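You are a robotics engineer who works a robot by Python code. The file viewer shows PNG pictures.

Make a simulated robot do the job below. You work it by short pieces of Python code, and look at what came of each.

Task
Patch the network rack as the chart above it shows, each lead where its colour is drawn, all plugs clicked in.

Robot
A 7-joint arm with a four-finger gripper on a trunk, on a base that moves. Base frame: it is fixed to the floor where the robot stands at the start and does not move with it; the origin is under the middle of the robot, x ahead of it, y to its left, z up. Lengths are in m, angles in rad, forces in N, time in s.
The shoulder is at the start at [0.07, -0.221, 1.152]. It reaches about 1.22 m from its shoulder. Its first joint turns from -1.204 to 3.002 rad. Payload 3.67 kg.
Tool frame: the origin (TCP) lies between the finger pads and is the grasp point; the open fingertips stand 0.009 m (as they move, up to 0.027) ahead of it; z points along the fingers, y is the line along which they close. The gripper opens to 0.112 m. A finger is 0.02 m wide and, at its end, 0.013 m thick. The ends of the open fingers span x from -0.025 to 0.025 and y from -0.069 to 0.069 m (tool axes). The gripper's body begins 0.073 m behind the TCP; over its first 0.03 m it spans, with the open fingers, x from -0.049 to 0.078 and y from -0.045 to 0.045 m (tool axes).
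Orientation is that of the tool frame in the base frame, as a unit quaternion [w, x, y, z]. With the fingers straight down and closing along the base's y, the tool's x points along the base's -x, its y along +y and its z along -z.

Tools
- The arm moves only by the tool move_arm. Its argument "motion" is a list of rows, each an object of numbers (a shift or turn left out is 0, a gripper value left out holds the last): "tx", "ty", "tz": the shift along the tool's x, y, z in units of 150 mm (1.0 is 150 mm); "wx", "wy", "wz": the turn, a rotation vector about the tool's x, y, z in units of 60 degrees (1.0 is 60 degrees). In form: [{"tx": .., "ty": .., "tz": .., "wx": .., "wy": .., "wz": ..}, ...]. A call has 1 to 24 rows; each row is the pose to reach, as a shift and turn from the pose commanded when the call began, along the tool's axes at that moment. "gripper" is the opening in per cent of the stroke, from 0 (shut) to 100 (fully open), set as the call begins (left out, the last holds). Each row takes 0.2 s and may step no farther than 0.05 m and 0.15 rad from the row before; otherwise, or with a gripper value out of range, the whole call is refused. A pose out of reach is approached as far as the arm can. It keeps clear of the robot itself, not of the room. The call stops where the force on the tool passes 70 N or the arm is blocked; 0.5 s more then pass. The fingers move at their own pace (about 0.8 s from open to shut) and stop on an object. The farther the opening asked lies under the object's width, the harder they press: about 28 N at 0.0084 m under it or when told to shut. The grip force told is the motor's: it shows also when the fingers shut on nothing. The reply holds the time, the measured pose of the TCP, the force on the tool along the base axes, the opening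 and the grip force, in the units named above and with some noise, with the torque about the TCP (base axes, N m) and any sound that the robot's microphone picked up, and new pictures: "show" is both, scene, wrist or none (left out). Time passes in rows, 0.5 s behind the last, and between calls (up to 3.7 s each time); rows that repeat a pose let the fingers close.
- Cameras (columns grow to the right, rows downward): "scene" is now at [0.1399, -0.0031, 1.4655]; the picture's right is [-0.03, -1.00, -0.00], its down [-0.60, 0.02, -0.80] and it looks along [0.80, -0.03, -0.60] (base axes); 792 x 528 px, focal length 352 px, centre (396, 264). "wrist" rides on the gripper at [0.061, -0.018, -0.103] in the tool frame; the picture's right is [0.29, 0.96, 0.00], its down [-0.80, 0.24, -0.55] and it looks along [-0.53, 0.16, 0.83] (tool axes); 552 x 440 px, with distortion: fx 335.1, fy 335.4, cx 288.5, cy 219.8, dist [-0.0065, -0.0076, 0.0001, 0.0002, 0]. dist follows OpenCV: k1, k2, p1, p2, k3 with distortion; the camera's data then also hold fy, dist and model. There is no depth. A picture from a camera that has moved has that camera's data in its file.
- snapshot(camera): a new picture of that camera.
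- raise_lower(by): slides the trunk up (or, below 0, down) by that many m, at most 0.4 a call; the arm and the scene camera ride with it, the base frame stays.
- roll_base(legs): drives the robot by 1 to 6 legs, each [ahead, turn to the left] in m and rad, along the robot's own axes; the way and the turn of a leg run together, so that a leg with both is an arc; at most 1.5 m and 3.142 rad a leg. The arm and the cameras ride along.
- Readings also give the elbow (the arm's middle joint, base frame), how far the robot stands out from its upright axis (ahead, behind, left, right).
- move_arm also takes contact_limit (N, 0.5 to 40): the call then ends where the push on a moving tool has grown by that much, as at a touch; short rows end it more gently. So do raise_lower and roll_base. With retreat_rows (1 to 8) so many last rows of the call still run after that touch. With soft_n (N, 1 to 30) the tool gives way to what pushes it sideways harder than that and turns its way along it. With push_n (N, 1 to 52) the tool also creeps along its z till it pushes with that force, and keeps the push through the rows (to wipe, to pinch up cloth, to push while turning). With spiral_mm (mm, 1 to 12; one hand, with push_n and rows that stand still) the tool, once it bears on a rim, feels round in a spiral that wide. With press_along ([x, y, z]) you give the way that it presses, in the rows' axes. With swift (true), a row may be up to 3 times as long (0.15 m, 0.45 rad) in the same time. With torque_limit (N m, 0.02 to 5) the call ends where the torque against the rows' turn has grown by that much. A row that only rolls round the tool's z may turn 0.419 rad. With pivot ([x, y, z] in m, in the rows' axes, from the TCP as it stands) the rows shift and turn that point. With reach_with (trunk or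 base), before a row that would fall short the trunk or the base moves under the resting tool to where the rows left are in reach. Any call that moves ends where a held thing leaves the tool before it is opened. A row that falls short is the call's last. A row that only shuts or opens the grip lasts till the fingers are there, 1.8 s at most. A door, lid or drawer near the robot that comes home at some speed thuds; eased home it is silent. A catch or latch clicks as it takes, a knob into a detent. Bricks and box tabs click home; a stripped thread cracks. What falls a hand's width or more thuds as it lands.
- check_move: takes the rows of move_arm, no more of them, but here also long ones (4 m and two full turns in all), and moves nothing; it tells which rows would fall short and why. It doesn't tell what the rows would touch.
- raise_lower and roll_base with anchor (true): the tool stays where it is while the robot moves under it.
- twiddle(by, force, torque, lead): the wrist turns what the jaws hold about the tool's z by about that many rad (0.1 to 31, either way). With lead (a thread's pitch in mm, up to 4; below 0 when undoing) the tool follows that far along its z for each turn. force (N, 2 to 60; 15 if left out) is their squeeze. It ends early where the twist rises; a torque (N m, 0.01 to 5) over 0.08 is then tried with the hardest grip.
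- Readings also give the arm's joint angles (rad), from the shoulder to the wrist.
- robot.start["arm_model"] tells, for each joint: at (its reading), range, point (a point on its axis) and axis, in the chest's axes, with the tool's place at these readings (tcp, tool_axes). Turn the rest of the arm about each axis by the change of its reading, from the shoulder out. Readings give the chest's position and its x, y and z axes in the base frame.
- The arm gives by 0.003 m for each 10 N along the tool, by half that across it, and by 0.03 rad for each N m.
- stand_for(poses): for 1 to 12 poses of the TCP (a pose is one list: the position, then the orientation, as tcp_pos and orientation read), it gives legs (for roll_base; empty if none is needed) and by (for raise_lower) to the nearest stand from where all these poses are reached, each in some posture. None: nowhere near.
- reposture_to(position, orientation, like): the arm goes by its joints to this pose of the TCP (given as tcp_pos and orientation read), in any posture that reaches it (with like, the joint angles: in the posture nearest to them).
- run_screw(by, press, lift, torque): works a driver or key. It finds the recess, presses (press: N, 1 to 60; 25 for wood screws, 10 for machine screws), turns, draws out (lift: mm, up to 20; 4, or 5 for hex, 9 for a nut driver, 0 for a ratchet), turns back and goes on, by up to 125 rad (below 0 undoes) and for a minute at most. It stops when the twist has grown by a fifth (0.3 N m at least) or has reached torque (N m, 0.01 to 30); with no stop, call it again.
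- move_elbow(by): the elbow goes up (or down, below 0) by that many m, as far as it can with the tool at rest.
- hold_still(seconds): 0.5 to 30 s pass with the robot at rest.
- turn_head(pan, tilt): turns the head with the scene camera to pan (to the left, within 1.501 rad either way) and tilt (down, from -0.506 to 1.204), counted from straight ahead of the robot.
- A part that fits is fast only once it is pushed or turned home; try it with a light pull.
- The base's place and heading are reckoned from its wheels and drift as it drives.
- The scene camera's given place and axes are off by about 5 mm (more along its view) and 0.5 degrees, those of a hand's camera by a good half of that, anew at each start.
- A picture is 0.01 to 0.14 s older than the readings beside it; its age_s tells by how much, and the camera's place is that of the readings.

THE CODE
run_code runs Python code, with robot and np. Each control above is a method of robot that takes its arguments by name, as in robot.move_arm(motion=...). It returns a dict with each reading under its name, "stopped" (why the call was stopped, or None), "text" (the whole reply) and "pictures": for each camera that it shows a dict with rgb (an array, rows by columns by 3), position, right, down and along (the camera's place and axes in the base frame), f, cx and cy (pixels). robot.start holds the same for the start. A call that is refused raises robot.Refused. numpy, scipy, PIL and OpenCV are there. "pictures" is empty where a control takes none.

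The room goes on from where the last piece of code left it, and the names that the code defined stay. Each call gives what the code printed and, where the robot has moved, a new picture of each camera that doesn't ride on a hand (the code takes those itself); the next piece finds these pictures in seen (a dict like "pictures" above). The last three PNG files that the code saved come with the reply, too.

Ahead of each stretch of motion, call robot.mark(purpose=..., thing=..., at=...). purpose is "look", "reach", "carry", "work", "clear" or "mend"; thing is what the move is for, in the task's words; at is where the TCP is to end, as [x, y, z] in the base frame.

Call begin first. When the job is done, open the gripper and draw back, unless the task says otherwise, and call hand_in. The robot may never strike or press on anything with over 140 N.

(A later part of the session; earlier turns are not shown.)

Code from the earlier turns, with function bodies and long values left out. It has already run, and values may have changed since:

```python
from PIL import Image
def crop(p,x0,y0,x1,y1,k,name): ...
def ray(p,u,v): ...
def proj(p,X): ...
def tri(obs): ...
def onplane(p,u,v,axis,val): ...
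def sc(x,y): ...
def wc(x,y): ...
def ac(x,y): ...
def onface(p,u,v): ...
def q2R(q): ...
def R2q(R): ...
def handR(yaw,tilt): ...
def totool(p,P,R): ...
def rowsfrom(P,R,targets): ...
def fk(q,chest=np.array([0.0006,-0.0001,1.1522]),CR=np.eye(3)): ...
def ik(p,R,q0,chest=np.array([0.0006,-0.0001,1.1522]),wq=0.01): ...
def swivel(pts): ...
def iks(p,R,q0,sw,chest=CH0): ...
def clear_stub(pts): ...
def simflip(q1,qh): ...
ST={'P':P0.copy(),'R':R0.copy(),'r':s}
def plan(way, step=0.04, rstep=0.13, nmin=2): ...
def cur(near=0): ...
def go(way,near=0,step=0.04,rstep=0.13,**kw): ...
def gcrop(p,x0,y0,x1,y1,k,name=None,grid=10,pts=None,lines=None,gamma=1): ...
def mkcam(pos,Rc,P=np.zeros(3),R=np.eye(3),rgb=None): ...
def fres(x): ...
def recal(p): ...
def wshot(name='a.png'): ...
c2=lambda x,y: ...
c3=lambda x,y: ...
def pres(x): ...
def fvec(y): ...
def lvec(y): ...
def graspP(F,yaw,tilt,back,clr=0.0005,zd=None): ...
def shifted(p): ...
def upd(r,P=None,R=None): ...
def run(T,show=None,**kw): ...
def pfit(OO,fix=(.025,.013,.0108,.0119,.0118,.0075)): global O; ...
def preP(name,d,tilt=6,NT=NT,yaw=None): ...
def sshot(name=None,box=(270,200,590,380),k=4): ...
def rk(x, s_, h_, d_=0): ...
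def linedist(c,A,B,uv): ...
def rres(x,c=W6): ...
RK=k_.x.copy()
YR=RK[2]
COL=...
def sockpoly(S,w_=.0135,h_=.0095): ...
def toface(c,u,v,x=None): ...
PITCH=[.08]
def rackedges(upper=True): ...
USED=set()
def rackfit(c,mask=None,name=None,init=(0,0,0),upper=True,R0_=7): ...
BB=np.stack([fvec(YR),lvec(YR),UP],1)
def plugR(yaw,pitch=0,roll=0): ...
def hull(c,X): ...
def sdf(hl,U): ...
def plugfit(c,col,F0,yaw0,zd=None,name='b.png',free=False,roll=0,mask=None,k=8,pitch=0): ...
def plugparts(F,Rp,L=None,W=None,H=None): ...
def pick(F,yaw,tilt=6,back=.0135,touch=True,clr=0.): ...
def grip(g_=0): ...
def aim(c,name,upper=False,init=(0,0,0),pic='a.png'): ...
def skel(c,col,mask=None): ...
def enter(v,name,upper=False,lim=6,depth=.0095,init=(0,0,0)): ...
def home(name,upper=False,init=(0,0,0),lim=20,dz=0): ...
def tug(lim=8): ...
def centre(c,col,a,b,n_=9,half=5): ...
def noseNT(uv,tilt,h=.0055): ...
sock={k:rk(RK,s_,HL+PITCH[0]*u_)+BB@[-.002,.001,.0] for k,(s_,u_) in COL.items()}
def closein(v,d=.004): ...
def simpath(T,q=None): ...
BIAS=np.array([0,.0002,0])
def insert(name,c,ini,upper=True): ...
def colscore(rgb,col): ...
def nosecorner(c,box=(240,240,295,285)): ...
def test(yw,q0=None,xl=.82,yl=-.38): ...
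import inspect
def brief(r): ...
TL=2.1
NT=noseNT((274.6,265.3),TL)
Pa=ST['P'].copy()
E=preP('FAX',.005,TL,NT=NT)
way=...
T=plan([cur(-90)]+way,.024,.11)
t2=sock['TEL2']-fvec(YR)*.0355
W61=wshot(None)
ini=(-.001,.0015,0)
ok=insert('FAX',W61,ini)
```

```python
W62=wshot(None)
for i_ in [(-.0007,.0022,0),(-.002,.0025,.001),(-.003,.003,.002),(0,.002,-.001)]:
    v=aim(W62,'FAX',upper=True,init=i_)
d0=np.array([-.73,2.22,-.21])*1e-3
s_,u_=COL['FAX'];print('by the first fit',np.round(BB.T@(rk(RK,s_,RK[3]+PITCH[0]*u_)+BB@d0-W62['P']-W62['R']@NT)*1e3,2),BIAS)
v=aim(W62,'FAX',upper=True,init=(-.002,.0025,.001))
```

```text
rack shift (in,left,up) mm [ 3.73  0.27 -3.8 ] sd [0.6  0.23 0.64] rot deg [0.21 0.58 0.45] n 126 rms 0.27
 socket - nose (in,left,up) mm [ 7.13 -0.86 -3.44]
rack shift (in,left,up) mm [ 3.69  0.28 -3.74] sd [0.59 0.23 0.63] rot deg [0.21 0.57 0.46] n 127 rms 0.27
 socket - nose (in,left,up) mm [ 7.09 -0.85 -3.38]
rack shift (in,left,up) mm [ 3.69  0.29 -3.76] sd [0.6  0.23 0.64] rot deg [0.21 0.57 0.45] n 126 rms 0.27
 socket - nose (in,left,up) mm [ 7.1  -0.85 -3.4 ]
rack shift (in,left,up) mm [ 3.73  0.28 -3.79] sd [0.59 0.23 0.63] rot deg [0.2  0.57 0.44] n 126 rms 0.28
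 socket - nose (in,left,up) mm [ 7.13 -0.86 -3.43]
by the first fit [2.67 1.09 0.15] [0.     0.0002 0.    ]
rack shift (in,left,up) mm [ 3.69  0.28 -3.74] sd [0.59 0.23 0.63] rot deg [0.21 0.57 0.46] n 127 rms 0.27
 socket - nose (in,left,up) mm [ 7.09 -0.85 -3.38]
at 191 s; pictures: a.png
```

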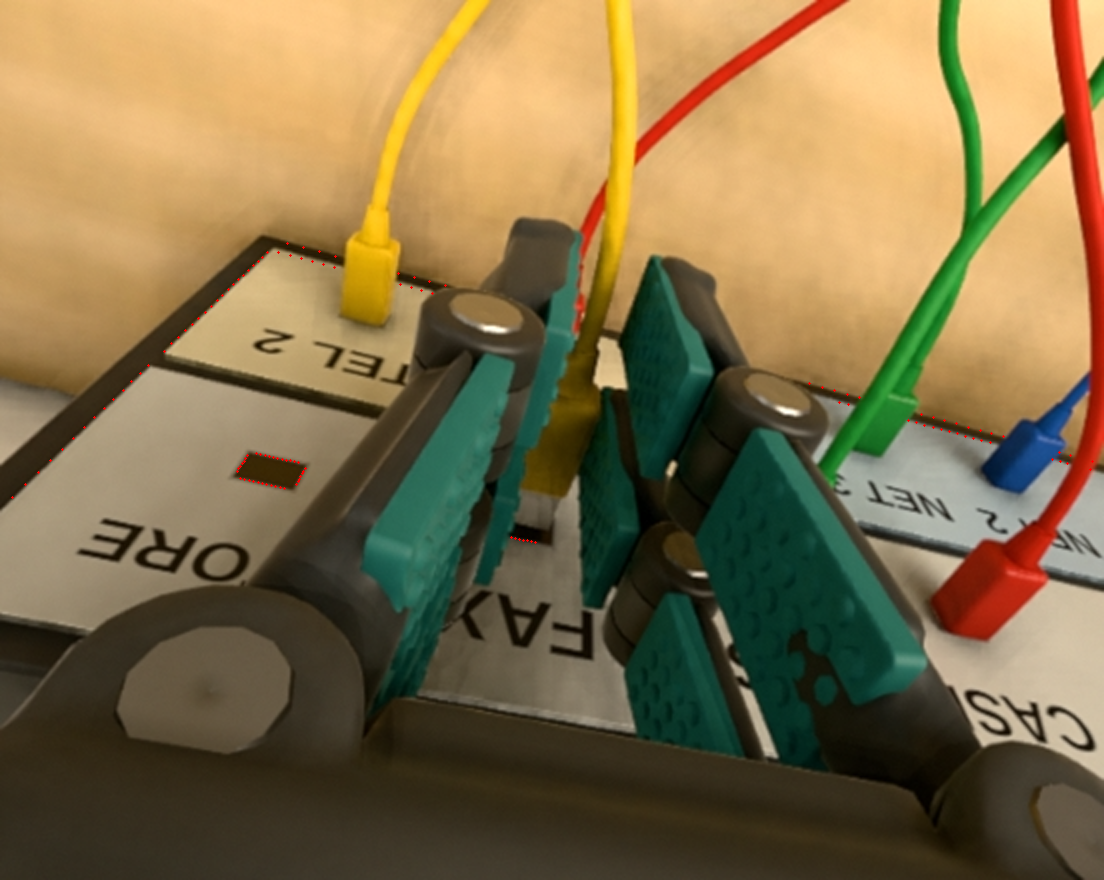

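```python
src=inspect.getsource(rackfit).replace('def rackfit(','def rackfit2(').replace('x[3:]/.002','x[3:]/.0005')
exec(src)
for c_ in (W61,W62):
    for R0 in (3,5):
        d=rackfit2(c_,name='a.png',init=(-.0007,.0022,0),R0_=R0)
        print('   v',np.round(BB.T@(rk(RK,s_,RK[3]+PITCH[0]*u_)+d-c_['P']-c_['R']@NT)*1e3,2))
E_=rackedges(True);C0=rk(RK,0,RK[3]);X=C0+np.c_[E_[:,2],E_[:,0],E_[:,1]]@BB.T+BB@d0
uv=proj(W62,X);ok_=(uv[:,0]>0)&(uv[:,0]<552)&(uv[:,1]>0)&(uv[:,1]<440)
gcrop(W62,60,105,310,290,6,'b.png',20,pts=uv[ok_],gamma=.7)
```

```text
rack shift (in,left,up) mm [-0.81  2.32 -0.11] sd [0.18 0.07 0.21] rot deg [-0.    0.    0.06] n 110 rms 0.39
   v [5.13 2.01 0.25]
rack shift (in,left,up) mm [-0.54  2.31 -0.42] sd [0.19 0.08 0.22] rot deg [0.   0.   0.15] n 121 rms 0.47
   v [ 5.4   2.   -0.06]
rack shift (in,left,up) mm [ 0.3   1.66 -0.04] sd [0.23 0.11 0.28] rot deg [-0.    0.    0.12] n 105 rms 0.40
   v [3.7  0.53 0.32]
rack shift (in,left,up) mm [ 0.82  1.47 -0.67] sd [0.35 0.18 0.41] rot deg [0.   0.   0.21] n 114 rms 0.46
   v [ 4.22  0.33 -0.31]
at 191 s; pictures: a.png, b.png
```

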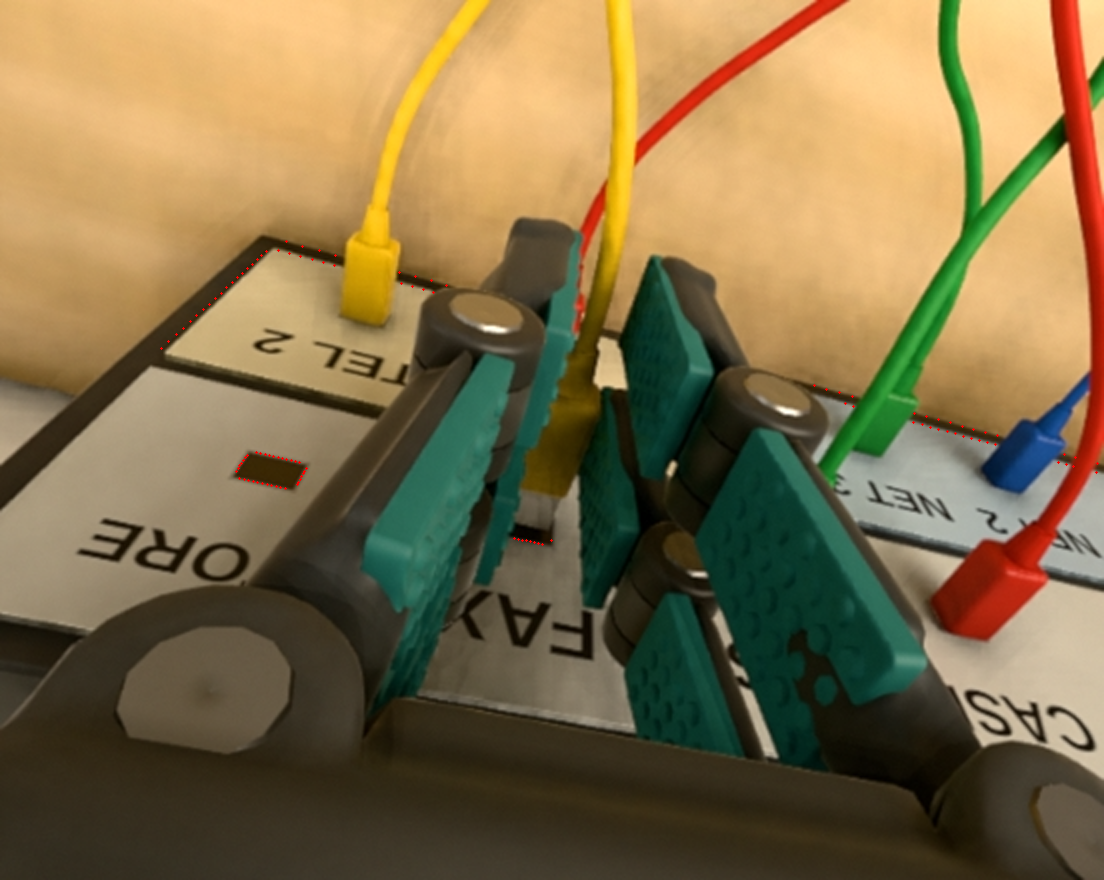

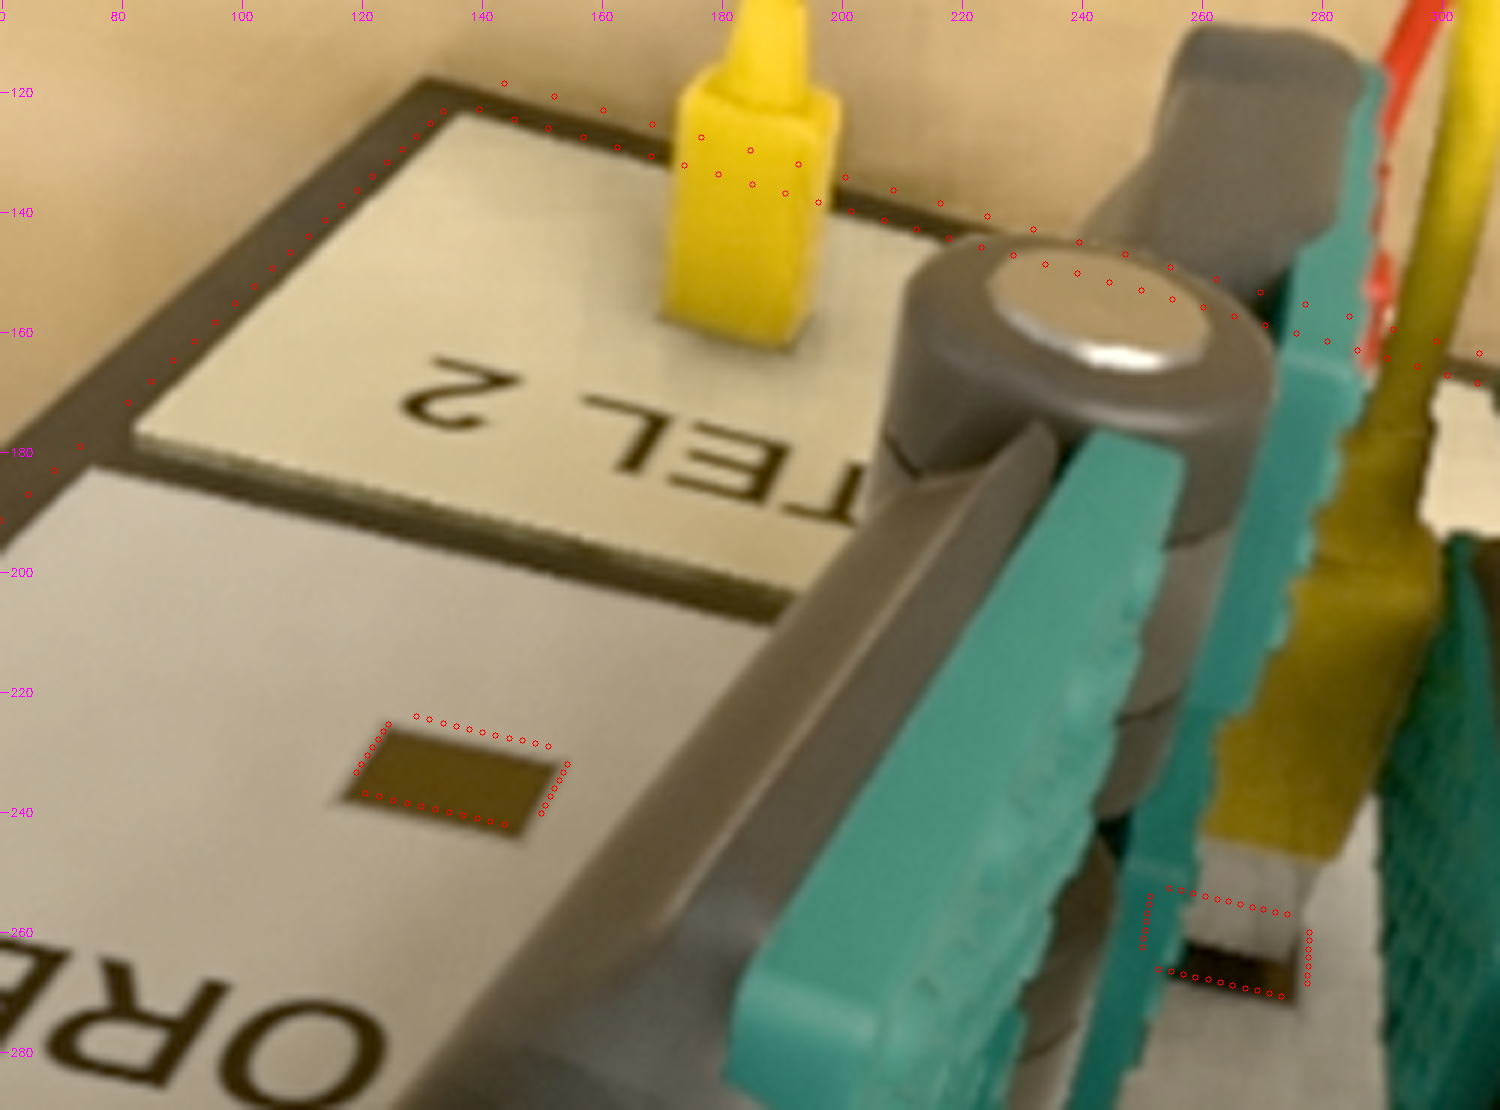

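```python
rackfit_old=rackfit;rackfit=rackfit2
P0=ST['P'].copy()
v1,c1,r=enter(np.array([.0038,.0003,.0001]),'FAX',upper=True,init=(0,.0018,0),lim=7)
adv=(BB.T@(ST['P']-P0))[0];print('advance mm',adv*1e3)
ims=[c1];ok=False
if adv>.0075:
    v2,c2,r=home('FAX',upper=True,init=(0,.0018,0));ims.append(c2)
    if r.get('heard')=='snap':
        r=tug();ims.append(wshot(None));ok=bool(r['stopped'])
Image.fromarray(np.concatenate([gcrop(c_,240,215,295,290,7,None,10,gamma=.6) for c_ in ims],1)).save('b.png');print(ok)
```

```text
t 193.2 stop stopped in row 8: the force on the tool changed by tcp [0.8248, -0.1651, 0.9963] yaw -5.2 tilt 2.4 F [0.1, 0.6, 2.6] open 0.0139 grip 27.4 heard None elbow [0.4425, -0.2342, 1.5127]
rack shift (in,left,up) mm [-0.24  1.61 -0.18] sd [0.34 0.19 0.47] rot deg [0.   0.   0.21] n 125 rms 0.45
 socket - nose (in,left,up) mm [-5.86 -0.2  -0.61]
advance mm 8.975135378163118
t 195.8 stop stopped in row 10: the force on the tool changed b tcp [0.83, -0.1661, 0.9977] yaw -5.2 tilt 1.5 F [-4.5, 0.7, 3.3] open 0.0139 grip 28.0 heard snap elbow [0.4485, -0.2358, 1.5087]
rack shift (in,left,up) mm [-0.31  1.2   0.17] sd [0.34 0.2  0.5 ] rot deg [0.   0.   0.08] n 126 rms 0.47
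 socket - nose (in,left,up) mm [-10.83  -0.1   -0.97]
t 197.9 stop stopped in row 8: the force on the tool changed by tcp [0.8297, -0.1653, 0.9965] yaw -4.9 tilt 2.6 F [-0.3, 1.2, 0.7] open 0.0139 grip 28.0 heard None elbow [0.4474, -0.2375, 1.5104]
tug moved [-0.4  0.8 -1.2] held
True
at 198 s; pictures: scene, a.png, b.png
```

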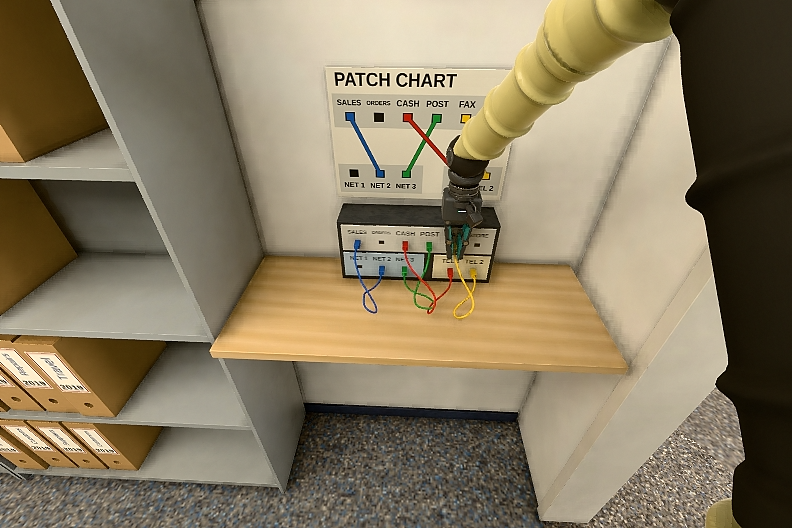

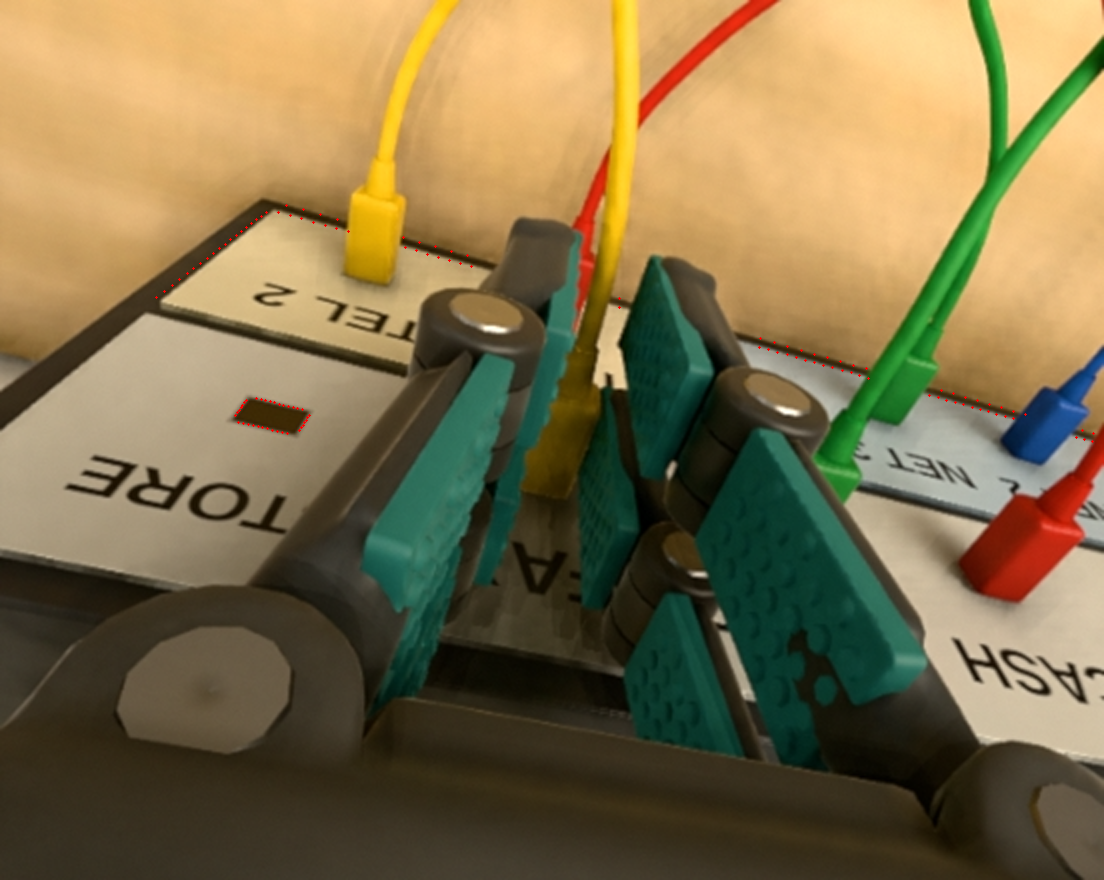

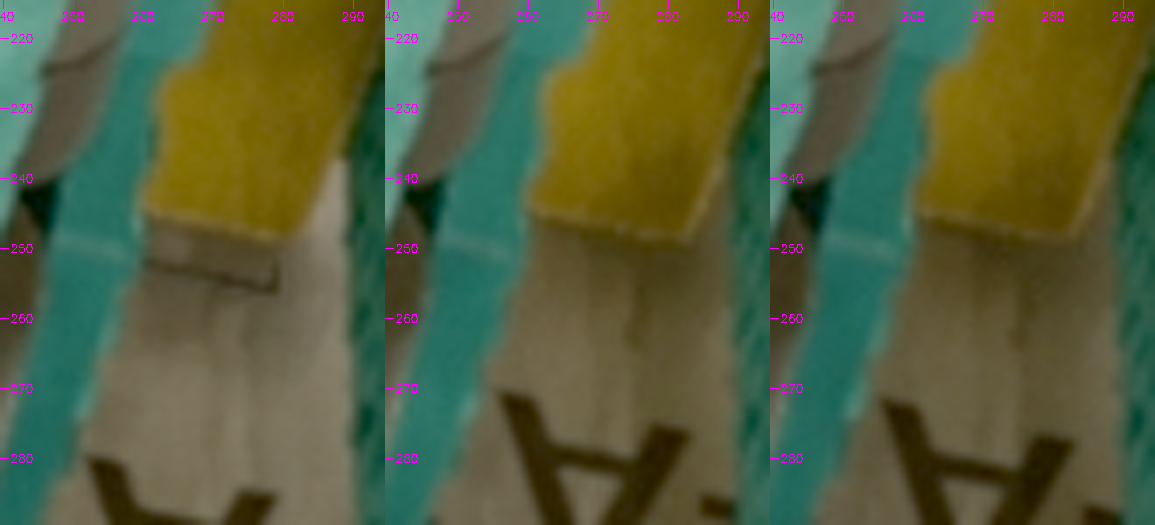

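```python
USED.add('FAX');Pa=ST['P'].copy()
End=np.array([.70,-.28,1.10])
way=[(Pa+BB@[-.014,0,.028],YR,2.5),(Pa+BB@[-.055,-.025,.068],YR,4),(End,YR,8)]
T=plan([cur(0)]+way,.035,.13);mc,q=simpath(T)
if mc>.06:
    robot.mark(purpose='clear',thing='yellow lead in FAX',at=[float(x) for x in End])
    grip(27)
    n=next(i for i,(p_,_) in enumerate(T) if p_[2]>Pa[2]+.024)+1
    T=plan([cur(0)]+way,.035,.13)
    run(T[:n]);run(T[n:],gripper=100)
    s=sshot();gcrop(s,325,60,535,335,5,'a.png',0)
    wshot('b.png')
```

```text
sim: rows 8 min clear 0.169 max err 0.0000 end q [ 2.77  0.17  0.02  1.94 -0.26 -0.7   0.22] sw 80
t 198.5 stop  tcp [0.8303, -0.1668, 0.9959] yaw -4.9 tilt 2.0 F [-0.5, 0.2, -0.3] open 0.03 grip 0.1 heard None elbow [0.4424, -0.238, 1.5123]
t 200.1 stop  tcp [0.8025, -0.1692, 1.0387] yaw -4.9 tilt 3.0 F [-0.6, 0.0, 0.4] open 0.03 grip 0.1 heard None elbow [0.4136, -0.2337, 1.5456]
t 202.4 stop  tcp [0.6974, -0.2779, 1.0986] yaw -5.3 tilt 7.8 F [0.7, 0.0, 0.3] open 0.1114 grip 0.1 heard None elbow [0.2859, -0.3025, 1.6153]
at 202 s; pictures: scene, a.png, b.png
```

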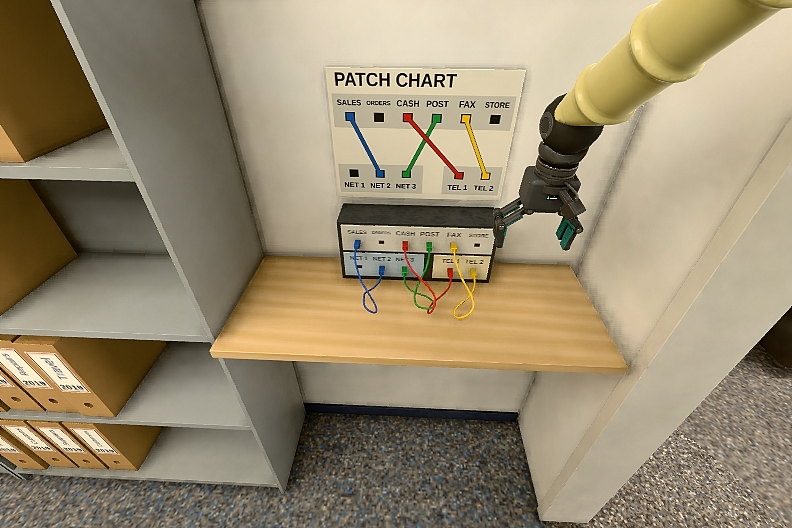

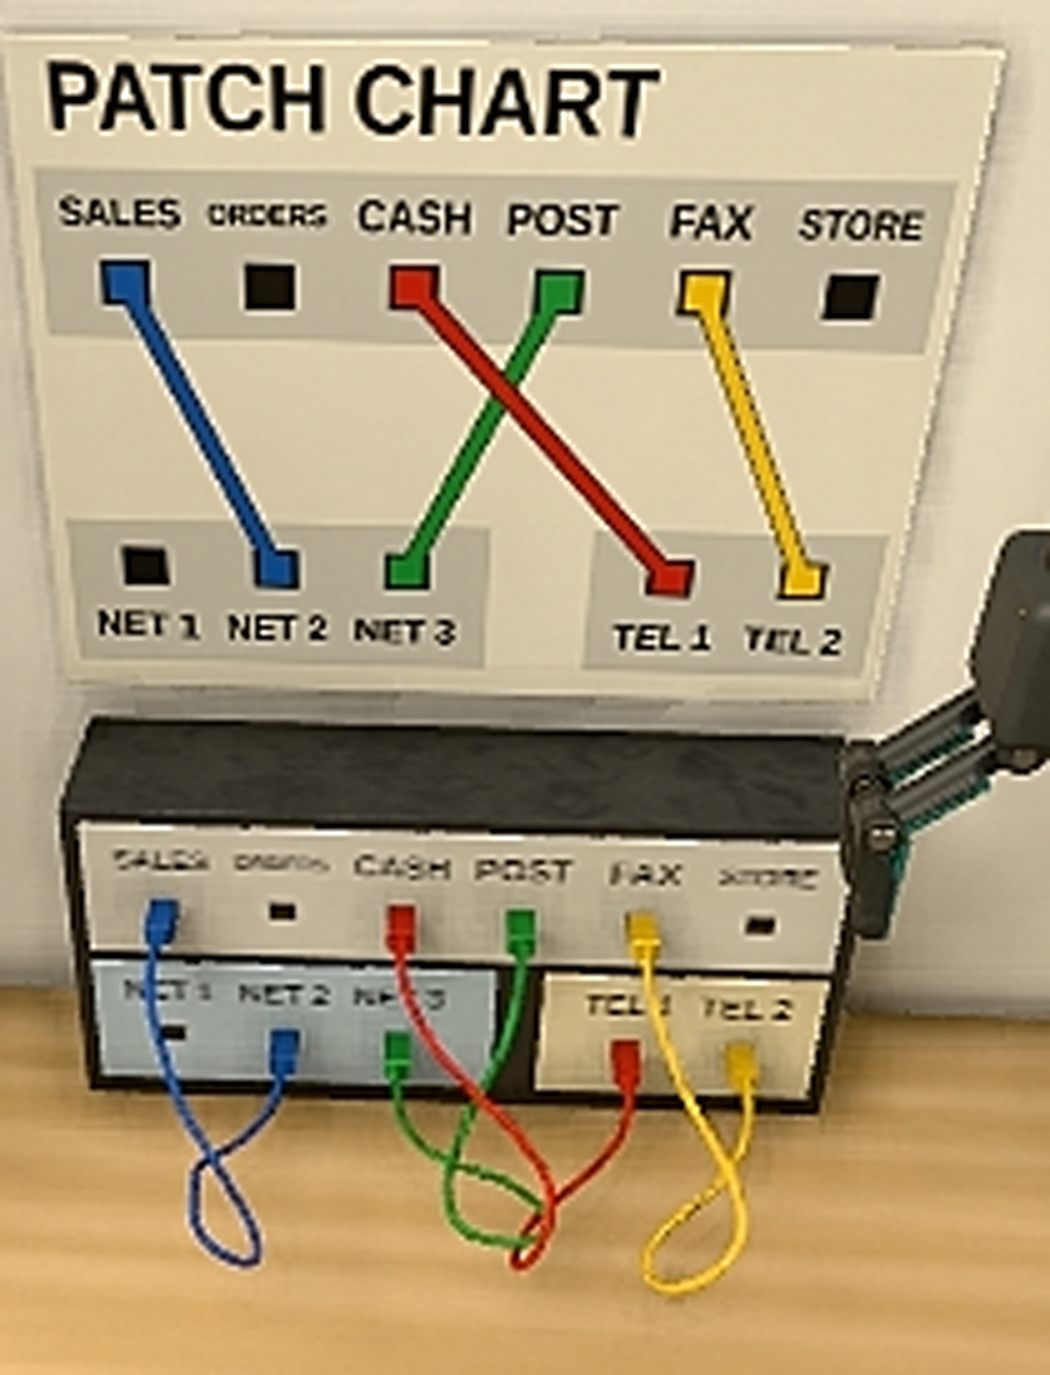

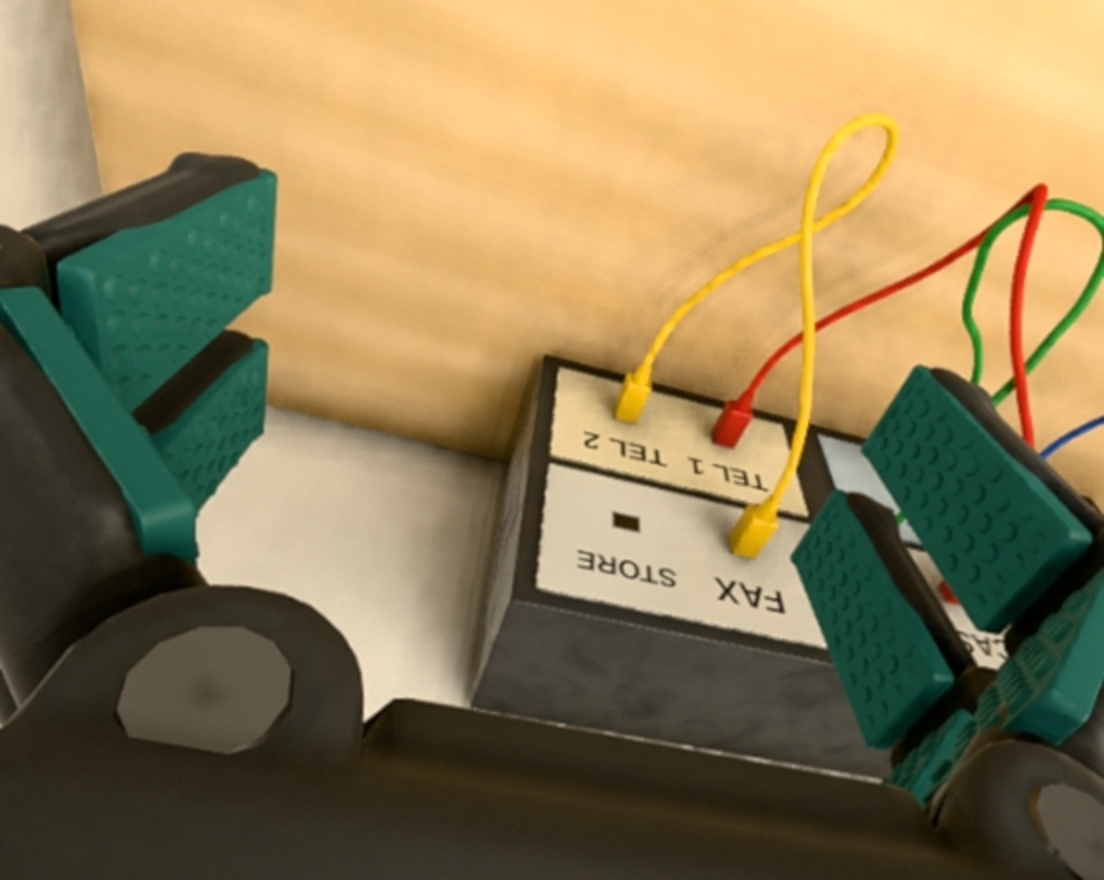

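Request:
hand_in()

```text
Handed in.
```

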